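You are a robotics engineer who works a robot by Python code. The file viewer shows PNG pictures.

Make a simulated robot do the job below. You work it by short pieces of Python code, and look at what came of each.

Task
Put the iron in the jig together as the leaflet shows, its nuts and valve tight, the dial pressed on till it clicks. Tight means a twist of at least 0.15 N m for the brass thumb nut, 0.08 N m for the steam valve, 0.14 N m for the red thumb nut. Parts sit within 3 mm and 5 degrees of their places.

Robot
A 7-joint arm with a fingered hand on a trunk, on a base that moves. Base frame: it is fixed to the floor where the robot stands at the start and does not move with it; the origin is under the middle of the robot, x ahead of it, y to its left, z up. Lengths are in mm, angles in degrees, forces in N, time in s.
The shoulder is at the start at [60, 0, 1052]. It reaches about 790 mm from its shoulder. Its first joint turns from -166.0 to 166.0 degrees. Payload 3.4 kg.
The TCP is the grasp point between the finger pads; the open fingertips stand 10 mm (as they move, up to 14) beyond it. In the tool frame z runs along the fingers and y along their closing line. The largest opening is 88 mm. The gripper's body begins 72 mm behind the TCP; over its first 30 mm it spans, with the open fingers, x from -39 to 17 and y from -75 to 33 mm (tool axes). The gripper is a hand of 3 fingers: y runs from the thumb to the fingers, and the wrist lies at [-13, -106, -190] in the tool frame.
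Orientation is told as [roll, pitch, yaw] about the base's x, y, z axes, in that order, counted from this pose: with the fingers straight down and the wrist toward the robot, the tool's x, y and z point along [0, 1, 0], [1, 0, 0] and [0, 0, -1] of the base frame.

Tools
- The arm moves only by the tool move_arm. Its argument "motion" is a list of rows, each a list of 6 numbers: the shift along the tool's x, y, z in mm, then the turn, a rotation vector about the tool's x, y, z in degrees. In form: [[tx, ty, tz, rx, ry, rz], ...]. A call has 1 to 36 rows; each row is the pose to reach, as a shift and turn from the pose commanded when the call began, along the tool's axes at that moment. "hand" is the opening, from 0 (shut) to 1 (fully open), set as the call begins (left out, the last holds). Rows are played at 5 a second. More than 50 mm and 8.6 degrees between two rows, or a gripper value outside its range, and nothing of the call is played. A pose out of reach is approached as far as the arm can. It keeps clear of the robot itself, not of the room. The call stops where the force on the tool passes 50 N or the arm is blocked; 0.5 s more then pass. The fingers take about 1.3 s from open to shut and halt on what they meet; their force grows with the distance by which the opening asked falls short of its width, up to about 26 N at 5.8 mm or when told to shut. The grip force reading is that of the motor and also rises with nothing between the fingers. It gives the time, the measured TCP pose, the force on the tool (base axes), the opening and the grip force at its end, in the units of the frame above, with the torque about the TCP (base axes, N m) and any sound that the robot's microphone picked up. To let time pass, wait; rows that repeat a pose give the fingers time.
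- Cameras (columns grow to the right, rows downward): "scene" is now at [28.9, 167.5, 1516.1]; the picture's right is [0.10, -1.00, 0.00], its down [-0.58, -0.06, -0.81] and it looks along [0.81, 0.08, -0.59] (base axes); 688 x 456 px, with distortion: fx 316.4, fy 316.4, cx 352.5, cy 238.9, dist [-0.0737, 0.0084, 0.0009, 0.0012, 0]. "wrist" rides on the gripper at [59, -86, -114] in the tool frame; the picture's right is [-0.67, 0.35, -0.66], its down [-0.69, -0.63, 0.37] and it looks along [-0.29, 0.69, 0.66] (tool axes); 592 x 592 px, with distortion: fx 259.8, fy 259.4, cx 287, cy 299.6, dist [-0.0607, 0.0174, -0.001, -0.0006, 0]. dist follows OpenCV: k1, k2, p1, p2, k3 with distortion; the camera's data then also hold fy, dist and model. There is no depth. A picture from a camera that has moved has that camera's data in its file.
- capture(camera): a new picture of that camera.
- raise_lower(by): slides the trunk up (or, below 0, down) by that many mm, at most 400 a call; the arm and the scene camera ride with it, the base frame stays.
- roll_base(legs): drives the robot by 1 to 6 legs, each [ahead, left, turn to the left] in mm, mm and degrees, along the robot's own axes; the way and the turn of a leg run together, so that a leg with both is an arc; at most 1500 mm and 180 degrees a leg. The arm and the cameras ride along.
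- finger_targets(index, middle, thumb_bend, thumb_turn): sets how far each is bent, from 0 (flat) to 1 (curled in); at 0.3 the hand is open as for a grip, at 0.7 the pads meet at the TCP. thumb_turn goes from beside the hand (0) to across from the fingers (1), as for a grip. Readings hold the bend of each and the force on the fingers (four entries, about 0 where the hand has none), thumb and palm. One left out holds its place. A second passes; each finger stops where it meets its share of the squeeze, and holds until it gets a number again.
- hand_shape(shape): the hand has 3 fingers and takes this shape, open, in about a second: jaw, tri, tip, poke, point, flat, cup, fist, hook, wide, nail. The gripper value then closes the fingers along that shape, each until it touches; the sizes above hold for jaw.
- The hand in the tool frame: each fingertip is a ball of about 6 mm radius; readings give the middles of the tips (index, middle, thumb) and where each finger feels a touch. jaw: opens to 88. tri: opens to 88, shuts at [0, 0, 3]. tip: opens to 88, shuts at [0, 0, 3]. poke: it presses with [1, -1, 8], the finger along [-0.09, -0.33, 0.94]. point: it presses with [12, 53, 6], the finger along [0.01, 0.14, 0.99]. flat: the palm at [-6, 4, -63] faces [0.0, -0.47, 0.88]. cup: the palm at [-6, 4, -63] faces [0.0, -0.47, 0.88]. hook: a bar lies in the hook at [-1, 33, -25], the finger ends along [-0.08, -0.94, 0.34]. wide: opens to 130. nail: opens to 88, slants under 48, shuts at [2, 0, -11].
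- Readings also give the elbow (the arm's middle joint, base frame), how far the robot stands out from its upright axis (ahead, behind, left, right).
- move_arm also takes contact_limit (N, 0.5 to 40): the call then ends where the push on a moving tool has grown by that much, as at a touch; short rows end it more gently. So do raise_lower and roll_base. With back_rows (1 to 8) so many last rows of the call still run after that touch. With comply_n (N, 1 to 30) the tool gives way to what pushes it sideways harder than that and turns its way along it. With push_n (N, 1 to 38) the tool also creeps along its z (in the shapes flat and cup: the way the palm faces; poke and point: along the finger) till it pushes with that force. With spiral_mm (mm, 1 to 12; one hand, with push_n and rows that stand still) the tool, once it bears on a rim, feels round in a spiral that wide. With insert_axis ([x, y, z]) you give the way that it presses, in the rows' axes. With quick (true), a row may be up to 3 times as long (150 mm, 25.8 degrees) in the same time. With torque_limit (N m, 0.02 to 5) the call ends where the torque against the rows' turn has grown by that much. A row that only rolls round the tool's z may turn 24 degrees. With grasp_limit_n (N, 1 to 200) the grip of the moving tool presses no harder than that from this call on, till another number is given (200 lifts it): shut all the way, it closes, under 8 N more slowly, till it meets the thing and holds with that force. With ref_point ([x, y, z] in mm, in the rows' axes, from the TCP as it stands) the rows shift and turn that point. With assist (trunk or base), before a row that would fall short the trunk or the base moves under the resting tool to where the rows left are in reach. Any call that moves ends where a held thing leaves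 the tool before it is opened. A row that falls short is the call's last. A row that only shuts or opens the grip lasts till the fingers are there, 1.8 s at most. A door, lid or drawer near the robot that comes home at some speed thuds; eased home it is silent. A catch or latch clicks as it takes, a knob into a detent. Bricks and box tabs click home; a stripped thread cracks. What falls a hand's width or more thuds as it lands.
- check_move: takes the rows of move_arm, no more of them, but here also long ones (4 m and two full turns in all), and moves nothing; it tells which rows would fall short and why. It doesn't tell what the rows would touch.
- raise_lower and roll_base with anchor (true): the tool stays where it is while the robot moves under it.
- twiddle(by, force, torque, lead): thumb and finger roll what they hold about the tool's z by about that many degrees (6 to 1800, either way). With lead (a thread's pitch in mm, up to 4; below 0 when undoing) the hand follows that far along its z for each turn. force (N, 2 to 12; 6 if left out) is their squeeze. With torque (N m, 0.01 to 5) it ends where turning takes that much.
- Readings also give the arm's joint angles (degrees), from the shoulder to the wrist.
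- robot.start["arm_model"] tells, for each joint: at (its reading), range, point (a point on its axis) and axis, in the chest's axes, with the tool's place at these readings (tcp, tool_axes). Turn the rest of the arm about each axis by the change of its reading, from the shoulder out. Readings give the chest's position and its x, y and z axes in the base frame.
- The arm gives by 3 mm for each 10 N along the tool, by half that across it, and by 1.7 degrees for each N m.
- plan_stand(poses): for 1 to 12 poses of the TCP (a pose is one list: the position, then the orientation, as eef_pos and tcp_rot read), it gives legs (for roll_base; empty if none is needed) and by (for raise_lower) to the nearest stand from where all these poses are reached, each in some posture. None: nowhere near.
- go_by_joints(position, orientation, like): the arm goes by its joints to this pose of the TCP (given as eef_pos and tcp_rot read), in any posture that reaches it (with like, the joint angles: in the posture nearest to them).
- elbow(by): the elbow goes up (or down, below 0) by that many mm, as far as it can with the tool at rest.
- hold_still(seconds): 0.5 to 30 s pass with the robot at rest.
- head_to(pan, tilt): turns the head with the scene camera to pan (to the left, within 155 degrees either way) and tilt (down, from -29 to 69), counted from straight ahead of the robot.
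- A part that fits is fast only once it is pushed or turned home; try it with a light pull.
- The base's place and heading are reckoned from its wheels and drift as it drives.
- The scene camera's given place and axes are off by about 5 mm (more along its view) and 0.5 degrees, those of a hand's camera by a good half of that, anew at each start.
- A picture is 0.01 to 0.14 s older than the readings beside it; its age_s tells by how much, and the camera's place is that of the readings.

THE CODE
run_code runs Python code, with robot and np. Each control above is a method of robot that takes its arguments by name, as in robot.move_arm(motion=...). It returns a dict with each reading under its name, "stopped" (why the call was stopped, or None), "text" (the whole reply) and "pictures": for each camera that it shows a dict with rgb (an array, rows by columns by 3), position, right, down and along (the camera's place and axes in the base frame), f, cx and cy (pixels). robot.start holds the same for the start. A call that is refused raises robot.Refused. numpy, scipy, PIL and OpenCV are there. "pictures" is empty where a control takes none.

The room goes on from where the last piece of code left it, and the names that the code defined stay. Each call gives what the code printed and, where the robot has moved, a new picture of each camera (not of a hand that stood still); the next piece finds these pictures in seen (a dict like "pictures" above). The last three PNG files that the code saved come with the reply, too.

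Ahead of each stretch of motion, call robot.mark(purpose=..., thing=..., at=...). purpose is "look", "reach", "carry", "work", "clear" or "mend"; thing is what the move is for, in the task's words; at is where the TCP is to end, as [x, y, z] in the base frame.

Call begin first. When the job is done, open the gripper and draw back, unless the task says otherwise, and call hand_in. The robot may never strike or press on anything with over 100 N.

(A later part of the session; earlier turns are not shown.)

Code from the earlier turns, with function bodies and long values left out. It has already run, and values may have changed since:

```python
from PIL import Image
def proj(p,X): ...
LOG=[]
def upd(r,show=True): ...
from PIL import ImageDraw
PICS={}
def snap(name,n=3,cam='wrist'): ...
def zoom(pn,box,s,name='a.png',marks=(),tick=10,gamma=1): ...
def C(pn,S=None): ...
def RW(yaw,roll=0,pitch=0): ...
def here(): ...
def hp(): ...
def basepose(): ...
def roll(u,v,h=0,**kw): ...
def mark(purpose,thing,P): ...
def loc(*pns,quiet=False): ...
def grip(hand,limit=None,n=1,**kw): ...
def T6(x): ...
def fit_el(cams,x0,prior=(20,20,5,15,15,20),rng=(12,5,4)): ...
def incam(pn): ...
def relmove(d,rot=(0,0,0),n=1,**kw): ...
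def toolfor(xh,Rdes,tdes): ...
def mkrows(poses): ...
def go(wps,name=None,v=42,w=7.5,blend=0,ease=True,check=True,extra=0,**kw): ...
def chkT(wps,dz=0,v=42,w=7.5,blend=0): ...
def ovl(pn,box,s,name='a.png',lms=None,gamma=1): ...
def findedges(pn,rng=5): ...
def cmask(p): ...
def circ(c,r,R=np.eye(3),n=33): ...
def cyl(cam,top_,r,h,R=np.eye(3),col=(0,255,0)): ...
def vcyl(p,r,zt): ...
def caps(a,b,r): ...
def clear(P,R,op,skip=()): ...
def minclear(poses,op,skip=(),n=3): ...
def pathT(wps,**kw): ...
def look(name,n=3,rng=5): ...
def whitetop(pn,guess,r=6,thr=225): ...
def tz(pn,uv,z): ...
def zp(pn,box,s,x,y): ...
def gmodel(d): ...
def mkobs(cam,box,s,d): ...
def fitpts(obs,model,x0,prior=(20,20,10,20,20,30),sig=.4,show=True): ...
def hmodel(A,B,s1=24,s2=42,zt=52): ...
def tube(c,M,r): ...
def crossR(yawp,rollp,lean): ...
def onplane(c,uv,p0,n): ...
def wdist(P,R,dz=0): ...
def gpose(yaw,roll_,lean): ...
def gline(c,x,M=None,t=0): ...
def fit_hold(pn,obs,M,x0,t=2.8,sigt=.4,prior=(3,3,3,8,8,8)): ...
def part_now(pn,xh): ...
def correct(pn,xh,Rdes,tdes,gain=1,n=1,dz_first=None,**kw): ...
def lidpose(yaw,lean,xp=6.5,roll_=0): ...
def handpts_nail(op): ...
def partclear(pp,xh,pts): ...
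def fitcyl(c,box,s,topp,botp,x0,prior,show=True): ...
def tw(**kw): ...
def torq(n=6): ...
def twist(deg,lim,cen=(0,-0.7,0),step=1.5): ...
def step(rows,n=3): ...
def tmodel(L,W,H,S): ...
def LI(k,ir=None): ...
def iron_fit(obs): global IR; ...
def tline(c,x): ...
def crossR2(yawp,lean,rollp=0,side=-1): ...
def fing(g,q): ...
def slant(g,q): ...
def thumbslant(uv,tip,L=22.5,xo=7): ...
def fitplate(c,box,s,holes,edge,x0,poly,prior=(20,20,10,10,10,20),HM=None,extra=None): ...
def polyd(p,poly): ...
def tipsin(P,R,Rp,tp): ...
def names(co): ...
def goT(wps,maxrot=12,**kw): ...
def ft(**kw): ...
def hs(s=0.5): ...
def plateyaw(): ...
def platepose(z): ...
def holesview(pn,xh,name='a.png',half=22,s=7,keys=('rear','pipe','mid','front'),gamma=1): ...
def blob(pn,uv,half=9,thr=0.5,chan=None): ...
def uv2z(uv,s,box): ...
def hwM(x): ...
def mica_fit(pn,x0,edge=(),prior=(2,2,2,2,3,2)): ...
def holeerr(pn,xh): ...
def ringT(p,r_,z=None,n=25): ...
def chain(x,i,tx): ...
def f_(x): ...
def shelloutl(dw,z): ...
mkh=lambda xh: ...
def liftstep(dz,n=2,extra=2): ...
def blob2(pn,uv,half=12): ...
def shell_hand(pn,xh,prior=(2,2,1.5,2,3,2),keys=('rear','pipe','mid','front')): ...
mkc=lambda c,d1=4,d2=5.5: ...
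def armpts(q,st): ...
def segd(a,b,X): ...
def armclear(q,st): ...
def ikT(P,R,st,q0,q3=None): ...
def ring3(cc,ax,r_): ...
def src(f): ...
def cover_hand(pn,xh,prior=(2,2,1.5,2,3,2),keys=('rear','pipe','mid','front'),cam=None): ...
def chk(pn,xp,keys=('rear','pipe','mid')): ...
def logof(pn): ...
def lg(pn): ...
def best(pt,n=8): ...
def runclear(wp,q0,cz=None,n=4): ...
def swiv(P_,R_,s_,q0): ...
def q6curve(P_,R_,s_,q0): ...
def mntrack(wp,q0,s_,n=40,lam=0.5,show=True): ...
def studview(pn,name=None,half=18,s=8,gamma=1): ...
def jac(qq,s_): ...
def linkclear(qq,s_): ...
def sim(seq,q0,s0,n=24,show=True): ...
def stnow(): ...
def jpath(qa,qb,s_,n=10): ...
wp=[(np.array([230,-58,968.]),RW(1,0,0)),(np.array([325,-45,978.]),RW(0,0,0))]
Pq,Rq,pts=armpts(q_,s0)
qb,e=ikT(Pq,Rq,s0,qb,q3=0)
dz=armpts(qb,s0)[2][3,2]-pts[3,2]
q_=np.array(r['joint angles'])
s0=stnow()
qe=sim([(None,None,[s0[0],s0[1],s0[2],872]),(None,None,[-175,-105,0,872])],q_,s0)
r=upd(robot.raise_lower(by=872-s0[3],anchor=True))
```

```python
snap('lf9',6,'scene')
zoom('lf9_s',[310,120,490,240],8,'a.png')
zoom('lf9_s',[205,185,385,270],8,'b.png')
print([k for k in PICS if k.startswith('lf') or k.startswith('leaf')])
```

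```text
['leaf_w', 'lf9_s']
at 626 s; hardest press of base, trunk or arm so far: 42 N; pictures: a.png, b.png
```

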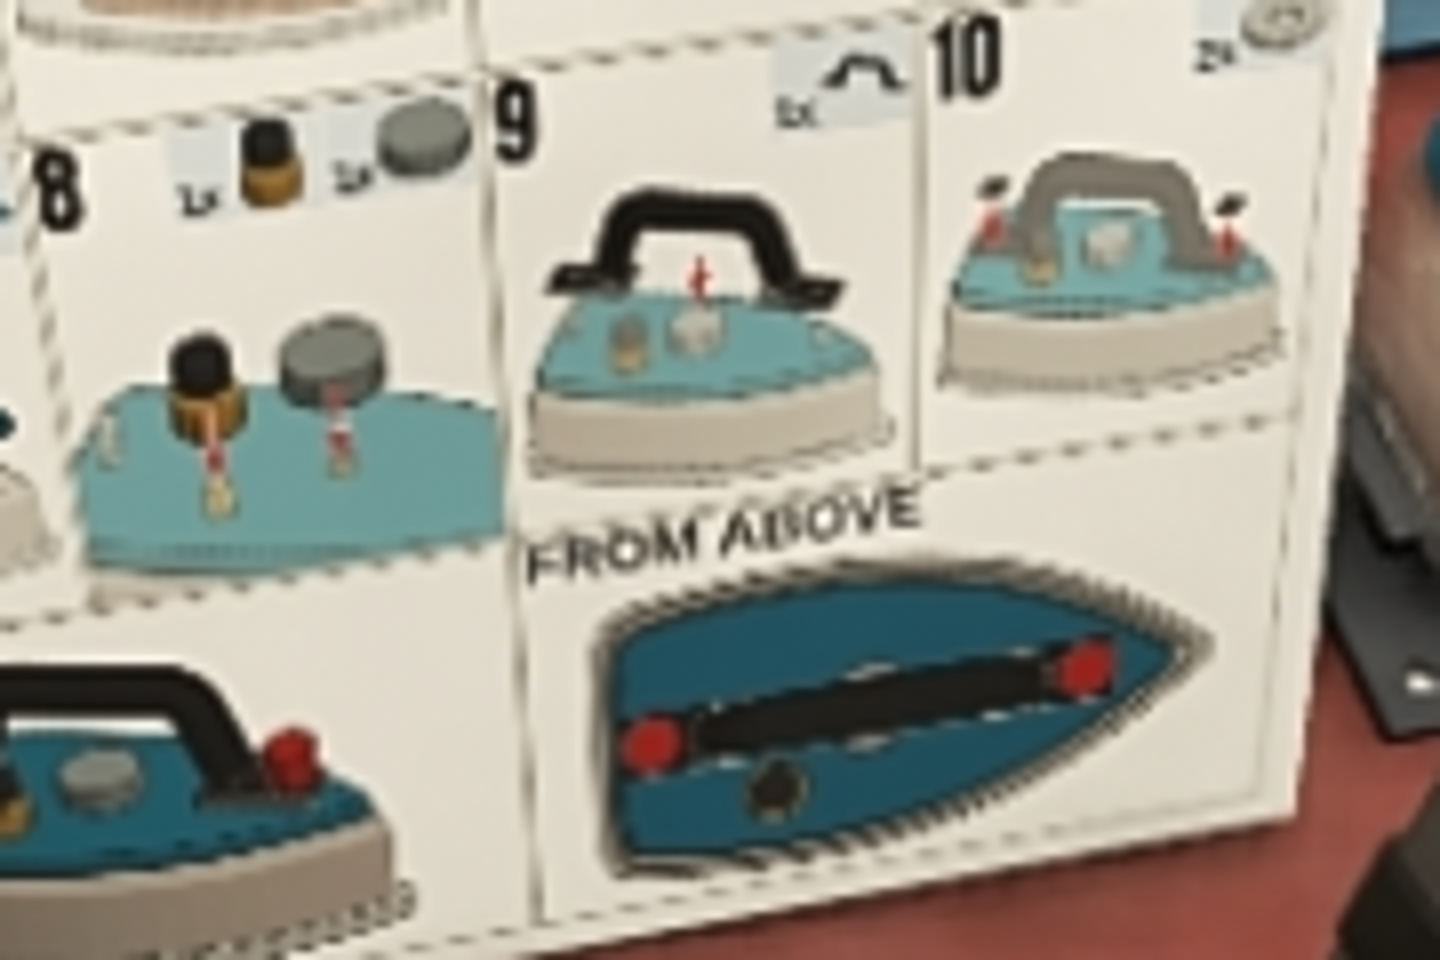

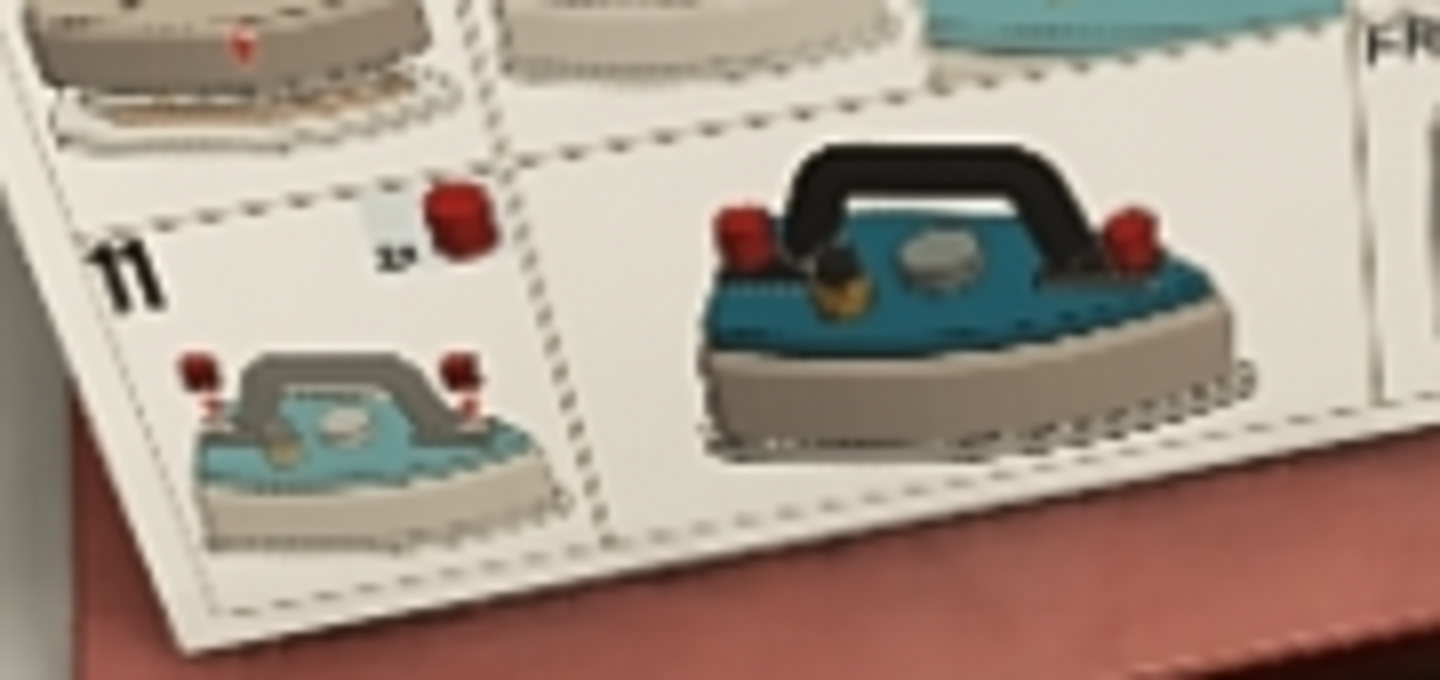

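```python
r=roll(-175,-105,0,anchor=True)
snap('va1',3);snap('va1',3,'scene');loc('va1_w','va1_s');print(np.round(basepose(),1));hp()
Image.fromarray(PICS['va1_s']['rgb']).resize((1376,912),Image.BICUBIC).save('a.png')
```

```text
t 633.5 pos [719.1, 254.8, 979.5] rot [0.1, -0.2, 12.4] F [-0.7, 0.0, -0.5] T [-0.01, 0.0, -0.01] open 96.1 gf 0.1 stop None
    {'hardest press of base, trunk or arm so far': '42 N', 'stops so far': 1}
  base [-173.8 -113.6    0.8]
  T: [327.  -44.5 979.5] yaw 0.4 roll 0.1 pitch -0.2 q [26, -1, 34, 91, -5, 54, 10] chest z 873.0
loc [('va1_w', ['pBC', 'mAB', 'mBC', 'mCD', 'mDA'], array([-0.08, -0.02,  0.46, -0.  , -0.07,  0.04])), ('va1_s', ['pAB', 'pBC', 'pCD', 'pDA', 'mAB', 'mDA'], array([ 0.21,  0.06,  0.12,  0.02, -0.04, -0.05]))] [(('stand', 12), array([-6.31,  0.43, -1.32]), array([0.54, 0.99, 0.09]))]
[-173.1 -108.9    0.6]
  T: [327.9 -41.9 979.5] yaw 0.2 roll 0.1 pitch -0.2 q [26, -1, 34, 91, -5, 54, 10] chest z 873.0
at 633 s; hardest press of base, trunk or arm so far: 42 N; pictures: scene, wrist, a.png
```

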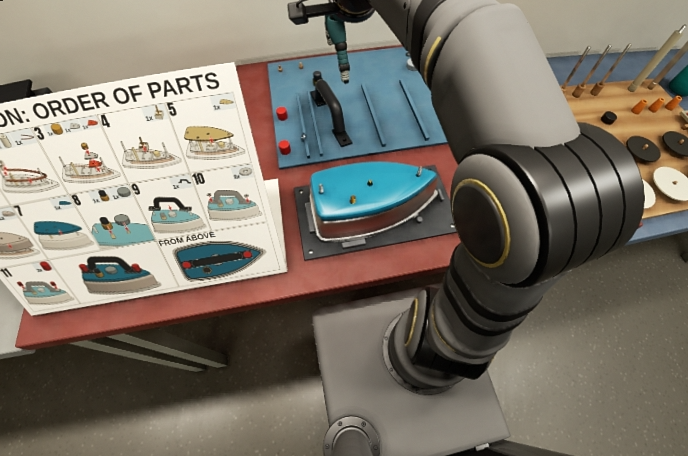

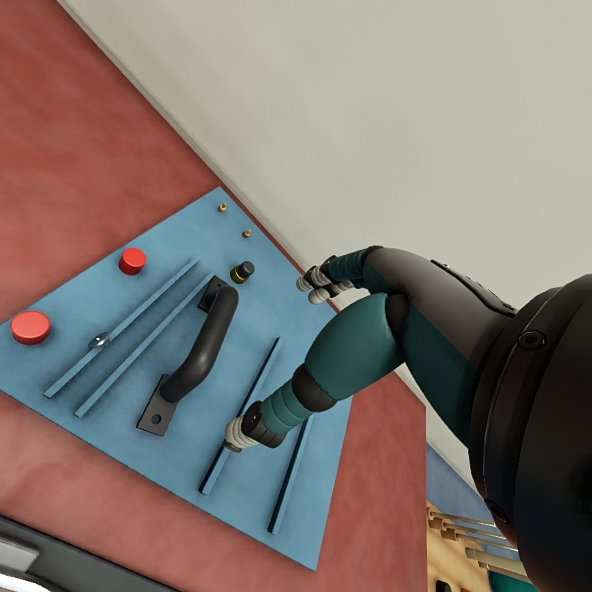

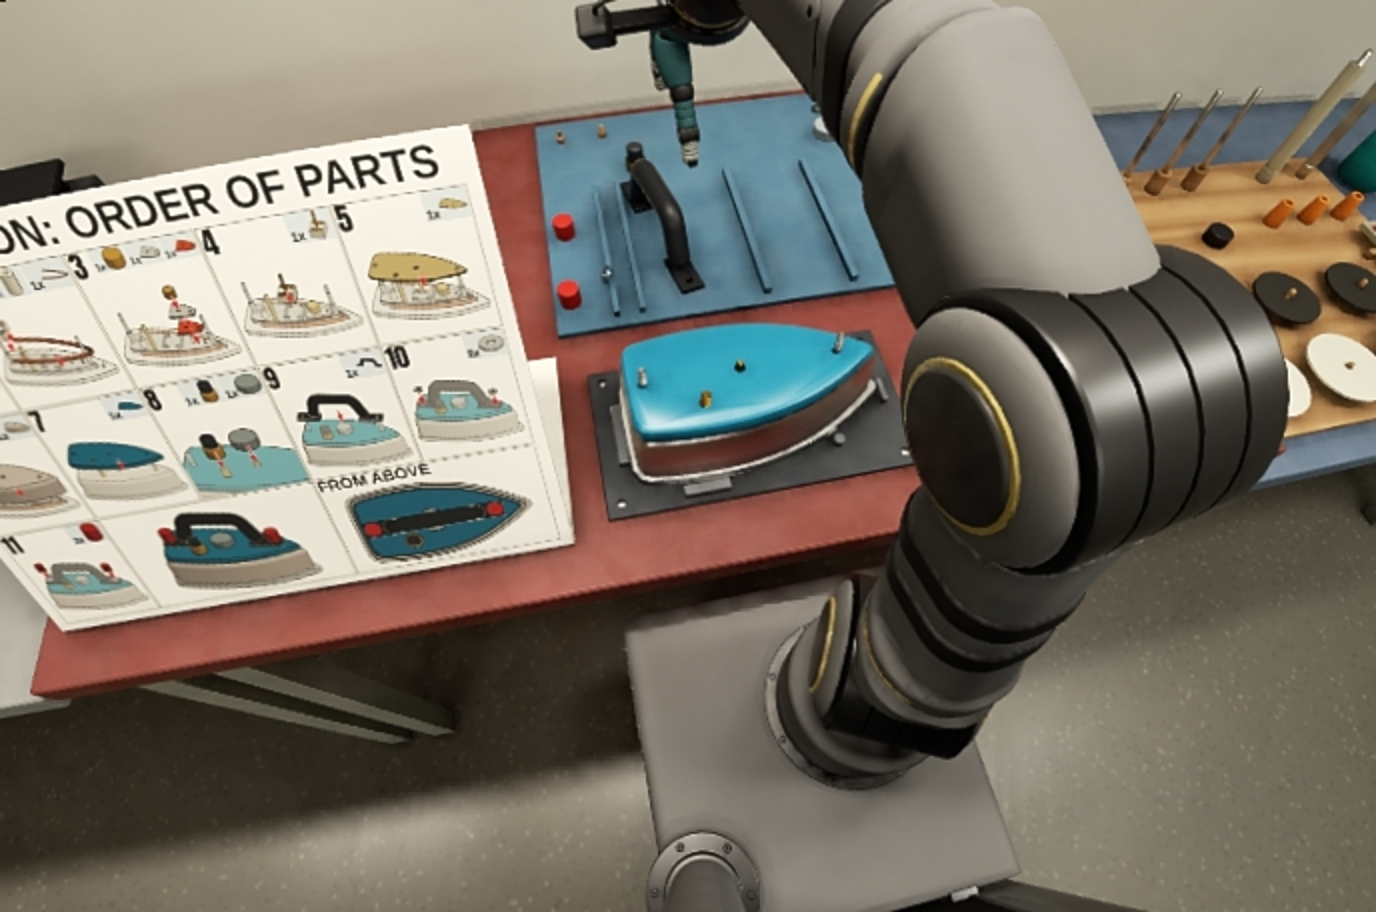

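```python
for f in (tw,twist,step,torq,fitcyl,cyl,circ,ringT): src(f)
for i,h in enumerate(LOG):
    if h.get('shape') in('tip','tri') and 230<h['time']<400:
        ex={k:v for k,v in h.items() if k not in robot.start and k not in('touch','pictures',"joints allow a turn about the tool's z of")}
        print(i,h['time'],h['shape'],'z',h['eef_pos'][2],'yaw',h['tcp_rot'][2],'F',h['contact_force'],'Tz',h['ft_torque'][2],'op',h['opening'],h['grasp_force'],h['finger forces'],h['fingertips'],str(ex)[:330])
```

```text
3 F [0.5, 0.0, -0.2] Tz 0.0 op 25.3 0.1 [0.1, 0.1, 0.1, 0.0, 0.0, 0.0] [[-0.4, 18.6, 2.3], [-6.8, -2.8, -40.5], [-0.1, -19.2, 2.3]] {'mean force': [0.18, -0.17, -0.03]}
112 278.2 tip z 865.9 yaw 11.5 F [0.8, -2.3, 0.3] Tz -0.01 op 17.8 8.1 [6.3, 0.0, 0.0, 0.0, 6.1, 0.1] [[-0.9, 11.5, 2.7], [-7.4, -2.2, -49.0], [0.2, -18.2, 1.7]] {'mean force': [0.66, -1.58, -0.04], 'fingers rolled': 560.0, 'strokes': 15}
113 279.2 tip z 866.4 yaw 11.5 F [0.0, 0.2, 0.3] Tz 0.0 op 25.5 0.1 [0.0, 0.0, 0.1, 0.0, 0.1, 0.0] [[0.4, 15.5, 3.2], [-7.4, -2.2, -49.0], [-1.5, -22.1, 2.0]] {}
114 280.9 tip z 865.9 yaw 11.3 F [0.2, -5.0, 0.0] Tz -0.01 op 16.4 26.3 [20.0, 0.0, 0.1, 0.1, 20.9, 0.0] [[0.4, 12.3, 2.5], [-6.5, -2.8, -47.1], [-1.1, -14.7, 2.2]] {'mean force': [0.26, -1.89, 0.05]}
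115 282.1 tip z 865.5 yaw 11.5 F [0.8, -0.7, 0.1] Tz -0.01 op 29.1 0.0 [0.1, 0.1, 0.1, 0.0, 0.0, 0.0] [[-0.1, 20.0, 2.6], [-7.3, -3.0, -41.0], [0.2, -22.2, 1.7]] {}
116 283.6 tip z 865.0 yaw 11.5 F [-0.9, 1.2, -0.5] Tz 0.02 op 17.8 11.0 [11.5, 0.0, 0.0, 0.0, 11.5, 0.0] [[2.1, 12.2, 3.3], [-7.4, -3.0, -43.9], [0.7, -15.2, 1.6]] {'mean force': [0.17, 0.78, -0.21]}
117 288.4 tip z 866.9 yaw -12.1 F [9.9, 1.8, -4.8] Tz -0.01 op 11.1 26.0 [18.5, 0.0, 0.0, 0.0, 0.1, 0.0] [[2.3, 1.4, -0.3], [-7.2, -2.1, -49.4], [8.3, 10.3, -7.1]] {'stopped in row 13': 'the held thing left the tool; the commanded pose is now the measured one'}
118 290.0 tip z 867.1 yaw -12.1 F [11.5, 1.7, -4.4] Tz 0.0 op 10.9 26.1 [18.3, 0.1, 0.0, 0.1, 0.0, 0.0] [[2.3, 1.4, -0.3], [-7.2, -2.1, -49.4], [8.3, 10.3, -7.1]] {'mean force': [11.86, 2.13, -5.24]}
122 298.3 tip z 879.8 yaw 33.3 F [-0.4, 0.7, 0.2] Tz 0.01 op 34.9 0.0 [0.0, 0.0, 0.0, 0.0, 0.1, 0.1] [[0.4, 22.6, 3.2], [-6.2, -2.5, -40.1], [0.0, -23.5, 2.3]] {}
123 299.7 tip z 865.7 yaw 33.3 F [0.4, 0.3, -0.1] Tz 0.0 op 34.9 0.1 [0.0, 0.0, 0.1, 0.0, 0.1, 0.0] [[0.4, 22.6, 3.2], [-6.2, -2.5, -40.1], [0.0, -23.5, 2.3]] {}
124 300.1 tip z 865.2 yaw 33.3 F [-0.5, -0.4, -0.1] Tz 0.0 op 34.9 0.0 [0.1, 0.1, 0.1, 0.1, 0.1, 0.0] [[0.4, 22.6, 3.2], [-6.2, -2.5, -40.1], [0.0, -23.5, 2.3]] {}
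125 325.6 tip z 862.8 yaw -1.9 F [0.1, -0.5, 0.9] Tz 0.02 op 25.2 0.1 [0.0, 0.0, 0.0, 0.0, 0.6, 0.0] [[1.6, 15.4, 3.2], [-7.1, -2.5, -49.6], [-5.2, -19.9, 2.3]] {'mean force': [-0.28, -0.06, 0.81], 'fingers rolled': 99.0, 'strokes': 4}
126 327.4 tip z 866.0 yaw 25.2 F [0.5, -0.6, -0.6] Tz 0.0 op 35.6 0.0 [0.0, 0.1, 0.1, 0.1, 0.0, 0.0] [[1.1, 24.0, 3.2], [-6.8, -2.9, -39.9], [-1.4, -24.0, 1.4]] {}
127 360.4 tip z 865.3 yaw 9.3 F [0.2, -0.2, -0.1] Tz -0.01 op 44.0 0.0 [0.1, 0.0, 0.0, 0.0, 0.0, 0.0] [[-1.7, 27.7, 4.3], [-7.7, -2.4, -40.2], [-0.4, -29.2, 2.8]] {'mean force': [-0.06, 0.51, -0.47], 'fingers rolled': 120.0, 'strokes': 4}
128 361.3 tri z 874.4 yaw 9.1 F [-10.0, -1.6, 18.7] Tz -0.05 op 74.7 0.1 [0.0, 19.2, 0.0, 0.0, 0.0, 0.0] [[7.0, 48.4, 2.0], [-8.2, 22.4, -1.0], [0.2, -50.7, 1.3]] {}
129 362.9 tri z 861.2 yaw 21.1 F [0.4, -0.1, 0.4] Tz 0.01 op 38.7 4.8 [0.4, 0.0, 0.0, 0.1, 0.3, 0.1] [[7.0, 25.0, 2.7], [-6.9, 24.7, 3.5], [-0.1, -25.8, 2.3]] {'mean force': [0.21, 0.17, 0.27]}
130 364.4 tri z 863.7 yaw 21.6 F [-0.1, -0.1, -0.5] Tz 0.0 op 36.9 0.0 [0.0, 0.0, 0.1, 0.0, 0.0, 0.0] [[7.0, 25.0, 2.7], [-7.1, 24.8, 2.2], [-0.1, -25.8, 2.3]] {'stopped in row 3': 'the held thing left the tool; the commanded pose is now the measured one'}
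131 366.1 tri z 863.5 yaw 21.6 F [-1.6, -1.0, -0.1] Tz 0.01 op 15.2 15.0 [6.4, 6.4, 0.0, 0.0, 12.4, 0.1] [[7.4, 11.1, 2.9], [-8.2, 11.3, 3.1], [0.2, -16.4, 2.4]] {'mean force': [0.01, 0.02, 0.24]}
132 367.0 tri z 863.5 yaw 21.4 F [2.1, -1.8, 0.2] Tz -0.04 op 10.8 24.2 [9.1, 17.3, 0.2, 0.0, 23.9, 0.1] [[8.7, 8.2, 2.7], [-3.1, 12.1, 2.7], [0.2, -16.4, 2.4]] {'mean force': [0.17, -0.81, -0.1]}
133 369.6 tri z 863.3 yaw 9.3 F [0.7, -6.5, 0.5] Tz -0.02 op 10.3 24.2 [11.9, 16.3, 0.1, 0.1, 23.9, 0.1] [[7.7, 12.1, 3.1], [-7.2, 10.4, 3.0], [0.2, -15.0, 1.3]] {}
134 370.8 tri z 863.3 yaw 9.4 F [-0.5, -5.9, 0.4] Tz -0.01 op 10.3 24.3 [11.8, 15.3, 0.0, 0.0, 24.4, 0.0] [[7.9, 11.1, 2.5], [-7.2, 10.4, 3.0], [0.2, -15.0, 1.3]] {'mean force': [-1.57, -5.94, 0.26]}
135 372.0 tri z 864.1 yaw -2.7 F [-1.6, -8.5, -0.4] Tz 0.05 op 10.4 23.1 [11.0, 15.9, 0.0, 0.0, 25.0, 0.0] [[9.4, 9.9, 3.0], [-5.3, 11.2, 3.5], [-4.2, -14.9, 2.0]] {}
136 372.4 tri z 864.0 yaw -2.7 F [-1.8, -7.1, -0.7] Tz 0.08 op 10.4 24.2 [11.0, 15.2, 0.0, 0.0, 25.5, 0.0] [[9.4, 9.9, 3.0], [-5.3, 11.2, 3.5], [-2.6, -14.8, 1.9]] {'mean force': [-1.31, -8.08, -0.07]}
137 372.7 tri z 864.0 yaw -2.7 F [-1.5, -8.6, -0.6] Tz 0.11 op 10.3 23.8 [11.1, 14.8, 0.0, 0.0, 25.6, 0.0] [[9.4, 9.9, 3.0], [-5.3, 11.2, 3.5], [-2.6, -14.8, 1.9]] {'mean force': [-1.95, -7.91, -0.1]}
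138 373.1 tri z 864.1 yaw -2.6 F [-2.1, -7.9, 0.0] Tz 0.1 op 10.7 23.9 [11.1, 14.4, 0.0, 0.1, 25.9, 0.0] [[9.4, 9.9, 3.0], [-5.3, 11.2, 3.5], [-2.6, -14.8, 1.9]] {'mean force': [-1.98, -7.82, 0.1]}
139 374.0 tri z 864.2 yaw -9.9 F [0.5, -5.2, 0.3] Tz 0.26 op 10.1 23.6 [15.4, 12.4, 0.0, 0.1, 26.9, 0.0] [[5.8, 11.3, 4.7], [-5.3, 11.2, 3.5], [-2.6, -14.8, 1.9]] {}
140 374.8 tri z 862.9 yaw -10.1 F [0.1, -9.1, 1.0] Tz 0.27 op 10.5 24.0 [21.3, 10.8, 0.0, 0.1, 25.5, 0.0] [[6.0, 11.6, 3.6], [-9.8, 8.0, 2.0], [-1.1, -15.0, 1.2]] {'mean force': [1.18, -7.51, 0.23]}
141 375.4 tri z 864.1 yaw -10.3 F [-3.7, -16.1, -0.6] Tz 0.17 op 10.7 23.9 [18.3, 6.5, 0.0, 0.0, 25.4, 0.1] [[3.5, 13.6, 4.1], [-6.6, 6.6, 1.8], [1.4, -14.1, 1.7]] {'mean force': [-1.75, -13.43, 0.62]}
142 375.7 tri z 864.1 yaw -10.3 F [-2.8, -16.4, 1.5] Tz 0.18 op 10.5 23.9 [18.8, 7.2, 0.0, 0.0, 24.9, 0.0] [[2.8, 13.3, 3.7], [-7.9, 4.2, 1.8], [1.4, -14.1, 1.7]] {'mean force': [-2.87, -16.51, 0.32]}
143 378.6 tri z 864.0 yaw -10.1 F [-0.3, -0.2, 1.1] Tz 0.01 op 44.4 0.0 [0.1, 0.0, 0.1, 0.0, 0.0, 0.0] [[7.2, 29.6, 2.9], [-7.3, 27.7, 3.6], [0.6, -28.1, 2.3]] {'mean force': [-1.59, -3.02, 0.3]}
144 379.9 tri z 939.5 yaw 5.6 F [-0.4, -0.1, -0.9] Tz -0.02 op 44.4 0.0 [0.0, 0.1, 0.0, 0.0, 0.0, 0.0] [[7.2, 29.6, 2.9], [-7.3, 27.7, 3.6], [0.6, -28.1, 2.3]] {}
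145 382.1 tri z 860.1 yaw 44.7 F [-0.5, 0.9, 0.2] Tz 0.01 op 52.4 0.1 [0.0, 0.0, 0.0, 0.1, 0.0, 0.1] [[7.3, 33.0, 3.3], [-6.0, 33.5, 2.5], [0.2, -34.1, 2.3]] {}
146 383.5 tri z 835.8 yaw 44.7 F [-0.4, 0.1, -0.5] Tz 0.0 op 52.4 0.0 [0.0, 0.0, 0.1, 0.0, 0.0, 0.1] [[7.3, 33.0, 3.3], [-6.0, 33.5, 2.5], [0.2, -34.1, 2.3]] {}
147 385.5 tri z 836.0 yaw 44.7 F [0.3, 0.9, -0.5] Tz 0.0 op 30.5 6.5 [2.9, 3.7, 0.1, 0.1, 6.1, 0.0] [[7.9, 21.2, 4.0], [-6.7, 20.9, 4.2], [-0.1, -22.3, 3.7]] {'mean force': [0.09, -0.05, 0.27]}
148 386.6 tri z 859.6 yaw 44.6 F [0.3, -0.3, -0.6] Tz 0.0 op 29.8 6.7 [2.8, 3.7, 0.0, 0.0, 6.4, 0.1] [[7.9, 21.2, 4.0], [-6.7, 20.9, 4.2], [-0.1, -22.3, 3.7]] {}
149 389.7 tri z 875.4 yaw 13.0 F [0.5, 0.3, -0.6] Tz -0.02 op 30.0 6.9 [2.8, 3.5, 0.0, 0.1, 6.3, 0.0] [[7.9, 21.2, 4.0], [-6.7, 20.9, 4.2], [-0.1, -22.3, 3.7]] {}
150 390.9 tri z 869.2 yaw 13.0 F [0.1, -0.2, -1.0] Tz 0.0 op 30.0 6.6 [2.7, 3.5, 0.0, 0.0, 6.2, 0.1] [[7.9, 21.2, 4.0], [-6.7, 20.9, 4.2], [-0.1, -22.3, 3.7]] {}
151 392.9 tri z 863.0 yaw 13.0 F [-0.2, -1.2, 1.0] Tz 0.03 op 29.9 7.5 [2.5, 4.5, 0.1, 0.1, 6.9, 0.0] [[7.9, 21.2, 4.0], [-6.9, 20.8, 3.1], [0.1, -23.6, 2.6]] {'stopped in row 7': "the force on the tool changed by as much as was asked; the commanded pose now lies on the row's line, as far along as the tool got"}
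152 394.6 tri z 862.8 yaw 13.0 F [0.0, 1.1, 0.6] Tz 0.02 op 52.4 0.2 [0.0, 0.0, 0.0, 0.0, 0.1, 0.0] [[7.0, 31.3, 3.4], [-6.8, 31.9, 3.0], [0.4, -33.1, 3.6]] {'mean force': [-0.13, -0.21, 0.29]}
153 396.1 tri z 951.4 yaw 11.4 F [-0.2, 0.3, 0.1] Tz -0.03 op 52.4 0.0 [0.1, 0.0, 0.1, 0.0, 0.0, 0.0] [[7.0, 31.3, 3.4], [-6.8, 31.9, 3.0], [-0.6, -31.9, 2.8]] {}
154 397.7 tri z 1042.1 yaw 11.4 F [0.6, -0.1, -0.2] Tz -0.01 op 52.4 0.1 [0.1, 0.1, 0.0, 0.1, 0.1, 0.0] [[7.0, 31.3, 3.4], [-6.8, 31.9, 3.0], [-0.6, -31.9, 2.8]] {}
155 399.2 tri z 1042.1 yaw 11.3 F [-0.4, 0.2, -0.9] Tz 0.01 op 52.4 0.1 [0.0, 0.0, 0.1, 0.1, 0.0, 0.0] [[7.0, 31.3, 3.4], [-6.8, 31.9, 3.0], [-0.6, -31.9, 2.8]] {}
at 633 s; hardest press of base, trunk or arm so far: 42 N; pictures: none, as the robot has not moved
```

```python
VA=dict(c=np.array([479.,-15.3]),rb=11,zb=843.,rc=9,zc=858.)
def valvemk(cam,V,R=np.eye(3),base=None):
    b=np.r_[V['c'],828.2] if base is None else np.array(base,float)
    return cyl(cam,b+R[:,2]*(V['zb']-828.2),V['rb'],V['zb']-828.2,R,(0,255,0))+cyl(cam,b+R[:,2]*(V['zc']-828.2),V['rc'],V['zc']-V['zb'],R,(255,0,0))
def multi(pns,pt,mk,name,mm=30,px=380,gamma=0.7,cols=4):
    ims=[];info=[]
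    for pn in pns:
        c=C(pn);uv=proj(c,np.array(pt,float))[0];L=np.linalg.norm(np.array(pt)-np.array(c['position']));h=int(max(8,mm*c['f']/L*1.15));s=max(1,px//(2*h))
        box=[int(uv[0])-h,int(uv[1])-h,int(uv[0])+h,int(uv[1])+h];im=zoom(pn,box,s,None,mk(c),gamma=gamma);ImageDraw.Draw(im).text((3,3),pn,fill=(255,255,0));ims.append(im);info.append((pn,box,s))
    rows=(len(ims)+cols-1)//cols;o=Image.new('RGB',(px*min(cols,len(ims)),px*rows))
    for i,im in enumerate(ims): o.paste(im,((i%cols)*px,(i//cols)*px))
    o.save(name);print(info);return info
multi(['cw30_w','cw27_w','va0_w','va1_w','g4_w','l1_w','g0_w','sh28_s'],[479,-15.3,843],lambda c:valvemk(c,VA),'a.png',mm=24)
```

```text
[('cw30_w', [386, 378, 438, 430], 7), ('cw27_w', [356, 489, 394, 527], 10), ('va0_w', [221, 248, 261, 288], 9), ('va1_w', [222, 251, 262, 291], 9), ('g4_w', [153, 440, 263, 550], 3), ('l1_w', [166, 243, 292, 369], 3), ('g0_w', [281, 365, 329, 413], 7), ('sh28_s', [311, 91, 327, 107], 23)]
at 633 s; hardest press of base, trunk or arm so far: 42 N; pictures: a.png
```

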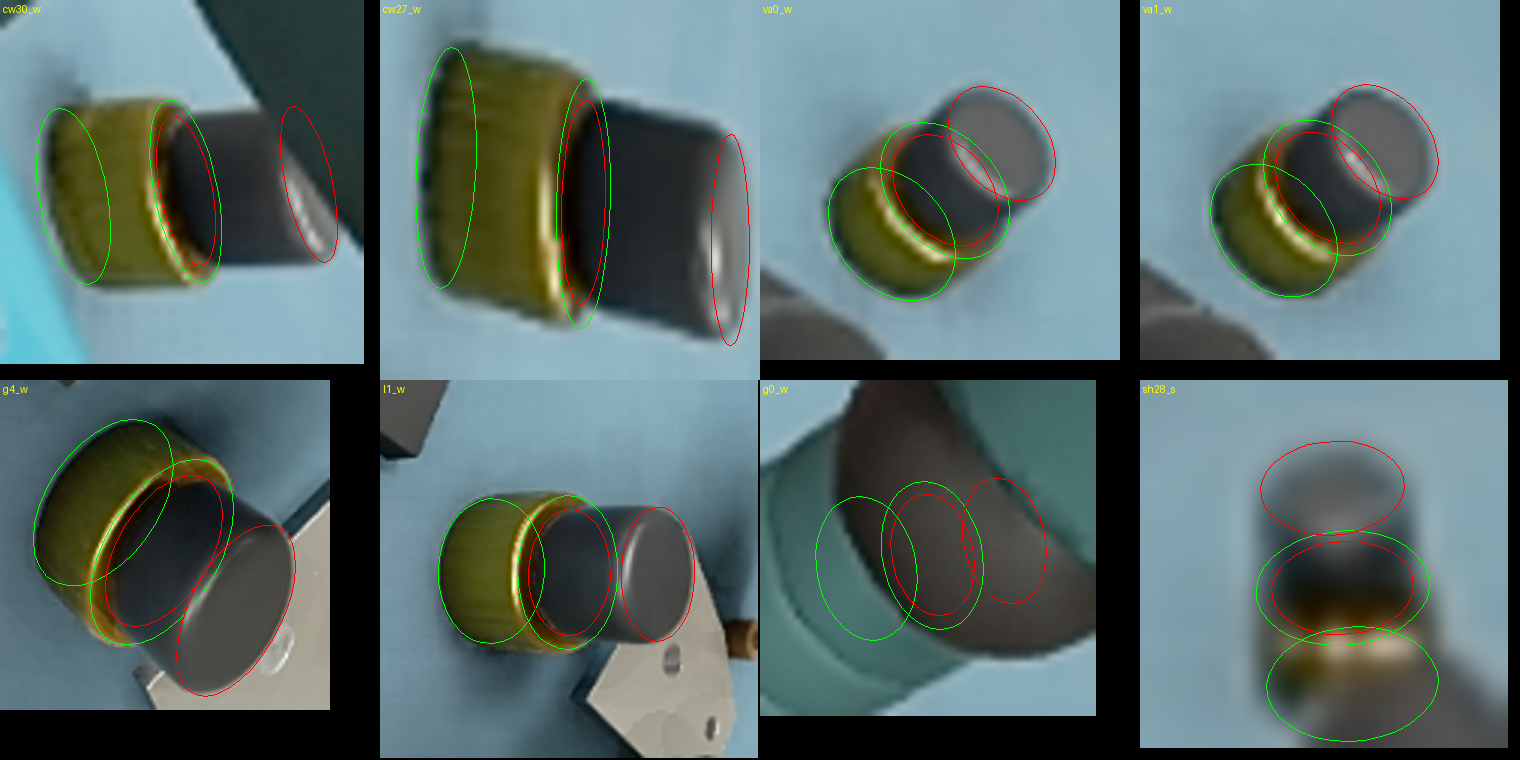

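```python
VA.update(rb=11.4,zb=842.7,rc=9.2)
r=upd(robot.hand_shape(shape='tip'))
Rg=RW(-8,0,0);Pg=np.array([479.,-15.3,841.5])+Rg@[0,1.5,0]
wp=[(np.array([440,-22,935.]),RW(-6,0,0)),(Pg+[0,0,50],Rg),(Pg+[0,0,28],Rg)]
pp=pathT(wp+[(Pg,Rg)],v=36,blend=20);print(minclear(pp,44,skip=('valve',)))
sim(wp+[(Pg,Rg)],r['joint angles'],stnow())
r=goT(wp,v=36,blend=20,hand=0.5)
look('va2');print(r['fingertips'])
multi(['va2_w'],[479,-15.3,843],lambda c:valvemk(c,VA),'a.png',mm=40,px=1000)
```

```text
t 634.4 pos [719.1, 254.7, 979.4] rot [0.1, -0.2, 12.4] F [0.2, 0.1, -0.6] T [0.01, -0.01, 0.01] open 88.1 gf 0.0 stop None
    {'hardest press of base, trunk or arm so far': '42 N', 'stops so far': 1}
[('handle', 11.2), ('h3', 11.2), ('peg1', 38.9)]
[440. -22. 935.] [ 0.  0. -6.] [-173. -109.    1.  873.] q [ 10  28  32  65 -32  57  30] elbow [  37. -116. 1089.] leaflet,table [81 57] q6min 53 lim 57 err 0.0
[480. -16. 892.] [ 0.  0. -8.] [-173. -109.    1.  873.] q [  5  39  28  56 -37  56  33] elbow [  76. -106. 1056.] leaflet,table [128  54] q6min 56 lim 54 err 0.0
[480. -16. 870.] [ 0.  0. -8.] [-173. -109.    1.  873.] q [  5  39  28  60 -38  53  35] elbow [  76. -108. 1056.] leaflet,table [129  54] q6min 53 lim 54 err 0.0
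[480. -16. 842.] [ 0.  0. -8.] [-173. -109.    1.  873.] q [  5  39  27  65 -39  48  38] elbow [  77. -109. 1055.] leaflet,table [130  54] q6min 48 lim 58 err 0.0
t 637.3 pos [861.2, 311.4, 870.5] rot [-0.2, 0.0, 4.4] F [0.0, 0.1, 0.0] T [0.01, -0.04, 0.01] open 42.9 gf 0.1 stop None
    {"joints allow a turn about the tool's z of": [40.0, -60.0], 'hardest press of base, trunk or arm so far': '42 N', 'stops so far': 1}
  T: [478.8 -16.7 870.5] yaw -7.8 roll -0.2 pitch 0.0 q [4, 39, 27, 59, -37, 53, 34] chest z 873.0
  cam says [479.79 -15.89 870.35] [-0.05 -0.03 -7.96] ['mAB', 'mBC', 'mCD']
[[0.1, 26.7, 2.6], [-6.9, -2.3, -39.2], [0.7, -27.4, 1.9]]
[('va2_w', [186, 287, 320, 421], 7)]
at 637 s; hardest press of base, trunk or arm so far: 42 N; pictures: scene, wrist, a.png
```

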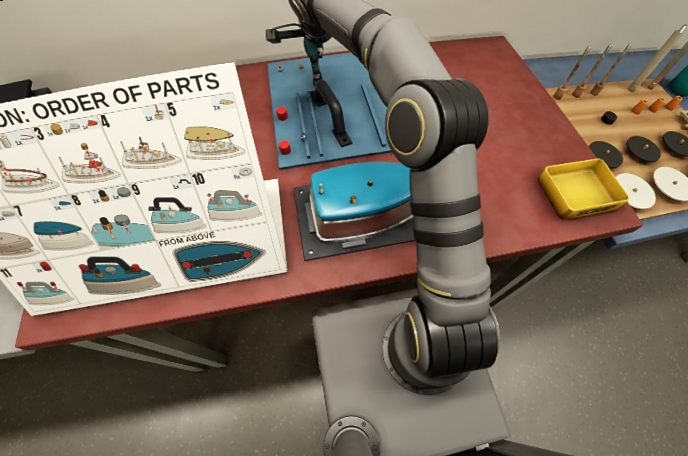

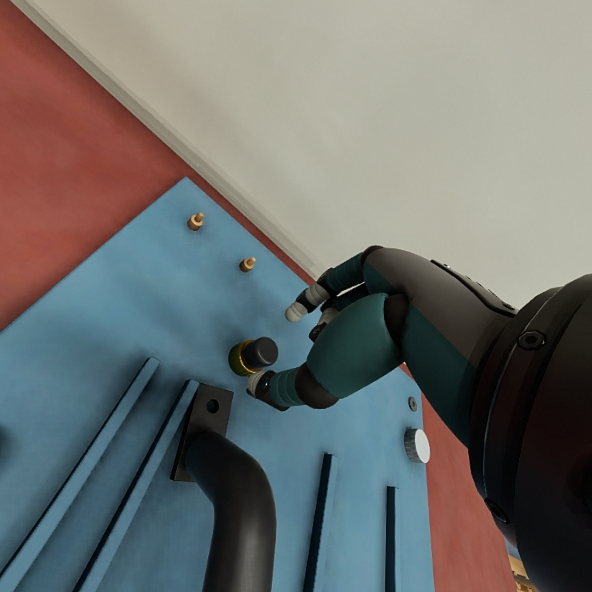

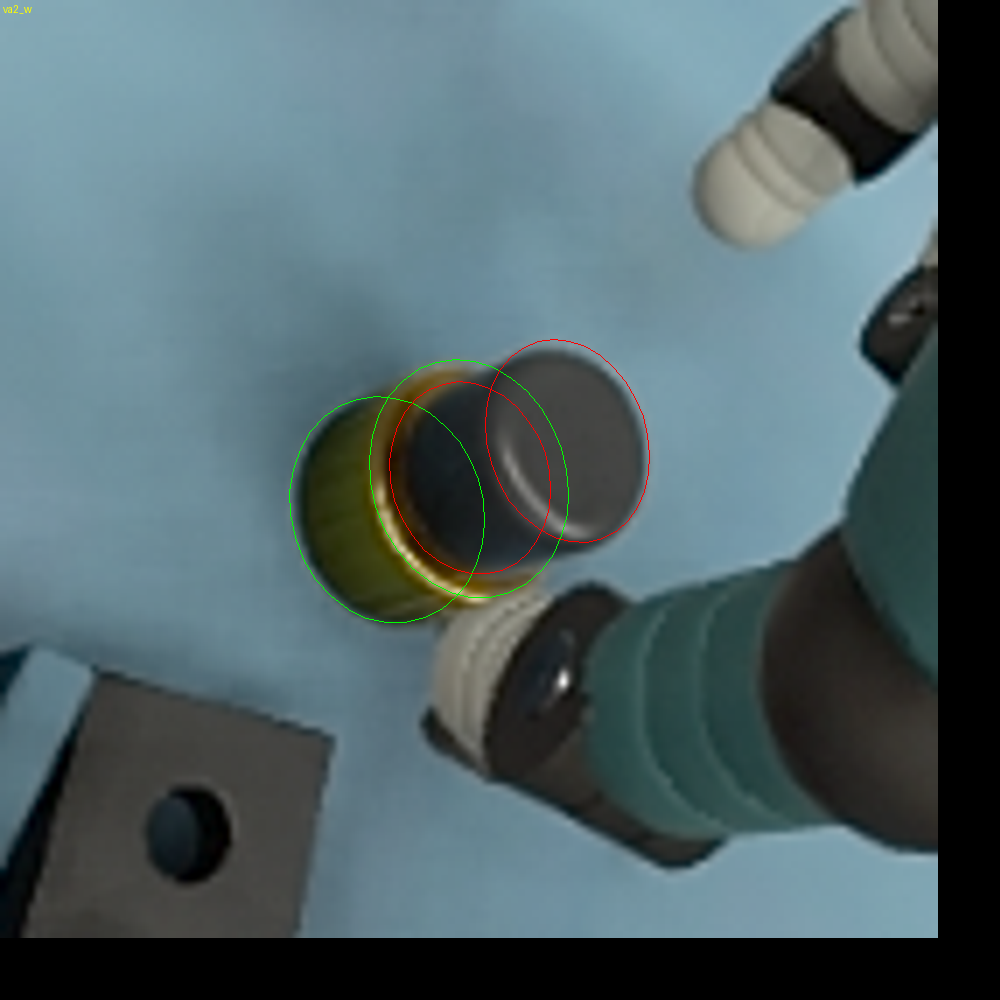

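```python
VA['c']=np.array([478.8,-15.6])
Pi,Ri=incam('va2_w');off=Pi-here()[0]
Rg=RW(14,0,0);Pg=np.r_[VA['c'],842.2]+Rg@[0,1.3,0]
r=goT([(Pg-off+[0,0,9],Rg),(Pg-off,Rg)],maxrot=25,v=9,w=7,blend=3,hand=0.42)
look('va3');print(r['fingertips'],r['finger forces'])
Pi,Ri=incam('va3_w');print('valve in tool',Ri.T@(np.r_[VA['c'],828.2]-Pi))
multi(['va3_w'],[479,-15.3,843],lambda c:valvemk(c,VA),'a.png',mm=40,px=1000)
```

```text
t 639.0 pos [861.9, 312.9, 842.2] rot [0.2, -0.1, 26.0] F [-1.3, -0.7, 0.2] T [0.04, 0.02, -0.01] open 35.1 gf 0.0 stop None
    {"joints allow a turn about the tool's z of": [60.0, -40.0], 'hardest press of base, trunk or arm so far': '42 N', 'stops so far': 1}
  T: [479.8 -15.3 842.2] yaw 13.8 roll 0.2 pitch -0.1 q [16, 42, 38, 63, -28, 44, 6] chest z 873.0
  cam says [480.65 -15.19 842.24] [ 0.32 -0.19 13.86] ['mAB', 'mBC', 'mCD']
[[-0.5, 23.7, 3.3], [-6.9, -2.3, -39.2], [0.5, -25.5, 1.8]] [0.0, 0.1, 0.1, 0.0, 0.0, 0.2]
valve in tool [-0.04 -1.94 14.04]
[('va3_w', [203, 268, 357, 422], 6)]
at 639 s; hardest press of base, trunk or arm so far: 42 N; pictures: scene, wrist, a.png
```

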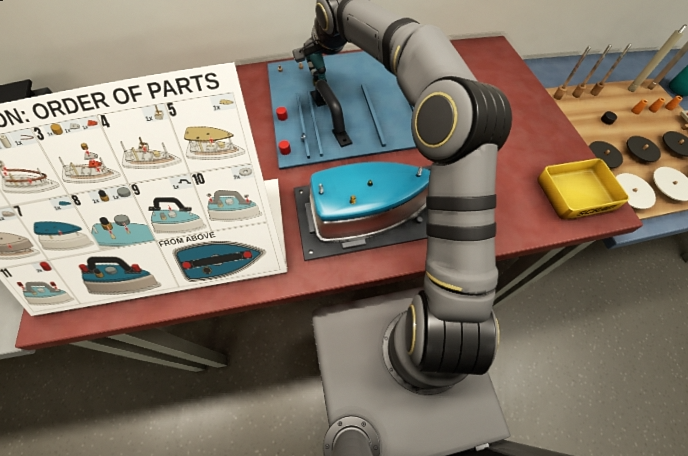

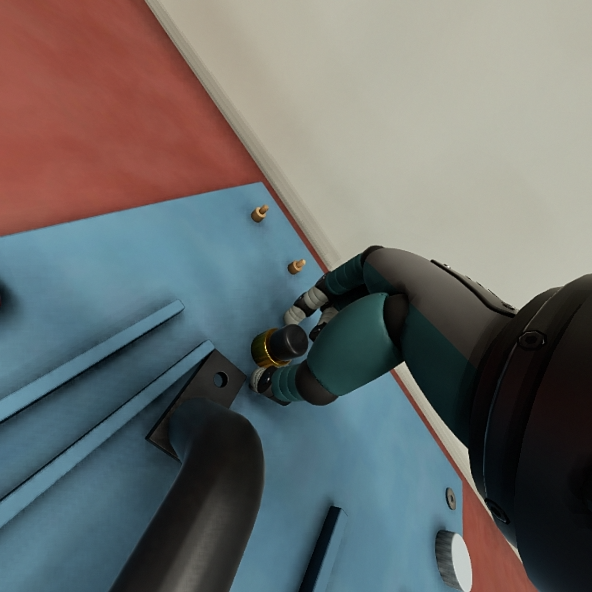

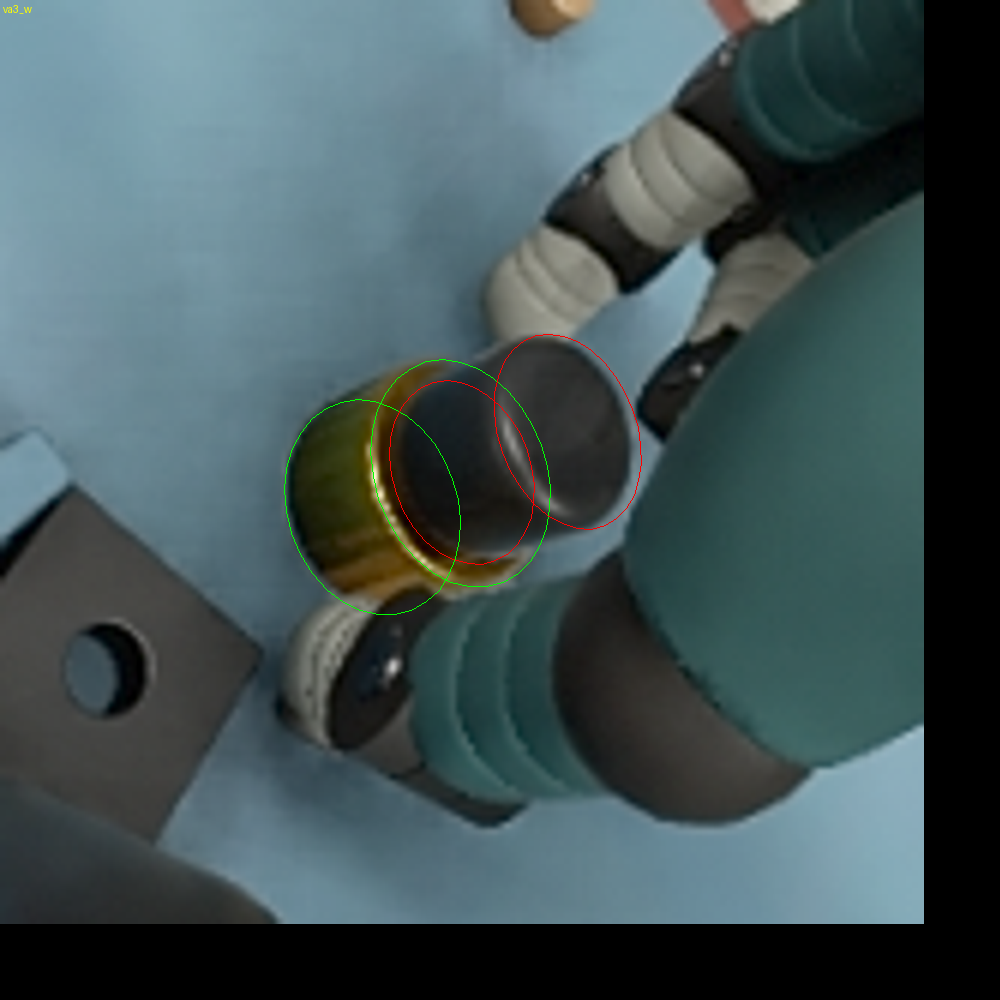

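```python
r=upd(robot.move_arm(motion=[[0,0,1.5,0,0,0]]*7,hand=0,grasp_limit_n=7));print(r['fingertips'],r['finger forces'],r.get('touch'))
if r['grasp_force']<4: r=grip(0,7,n=2)
snap('va4',3)
Pi,Ri=incam('va4_w');print(Pi)
multi(['va4_w'],[479,-15.3,843],lambda c:valvemk(c,VA),'a.png',mm=40,px=1000)
```

```text
t 640.8 pos [861.6, 311.7, 841.3] rot [0.2, -0.1, 26.0] F [-0.2, -0.2, 1.0] T [0.01, 0.0, 0.03] open 18.8 gf 2.7 stop None
    {'mean force': [0.01, 0.18, -0.01], 'touch': [[1.4, 10.2, 2.4], None, [2.1, -12.9, 1.6]], "joints allow a turn about the tool's z of": [70.0, -40.0], 'hardest press of base, trunk or arm so far': '42 N', 'stops so far': 1}
[[0.1, 14.4, 3.5], [-6.2, -3.5, -46.3], [-0.6, -18.0, 1.5]] [3.1, 0.0, 0.1, 0.1, 3.1, 0.0] [[1.4, 10.2, 2.4], None, [2.1, -12.9, 1.6]]
t 641.3 pos [861.6, 311.7, 841.3] rot [0.2, -0.1, 26.0] F [1.0, -0.1, 0.0] T [-0.01, 0.0, -0.01] open 18.5 gf 2.9 stop None
    {'mean force': [-0.05, -0.04, -0.05], 'touch': [[2.2, 9.8, 2.9], None, [1.1, -13.2, 2.0]], "joints allow a turn about the tool's z of": [70.0, -40.0], 'hardest press of base, trunk or arm so far': '42 N', 'stops so far': 1}
  tips [[0.1, 14.4, 3.5], [-6.2, -3.5, -46.3], [-0.6, -18.0, 1.5]] ff [3.2, 0.1, 0.0, 0.0, 3.1, 0.0]
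[479.93 -15.49 840.65]
[('va4_w', [205, 266, 359, 420], 6)]
at 641 s; hardest press of base, trunk or arm so far: 42 N; pictures: scene, wrist, a.png
```

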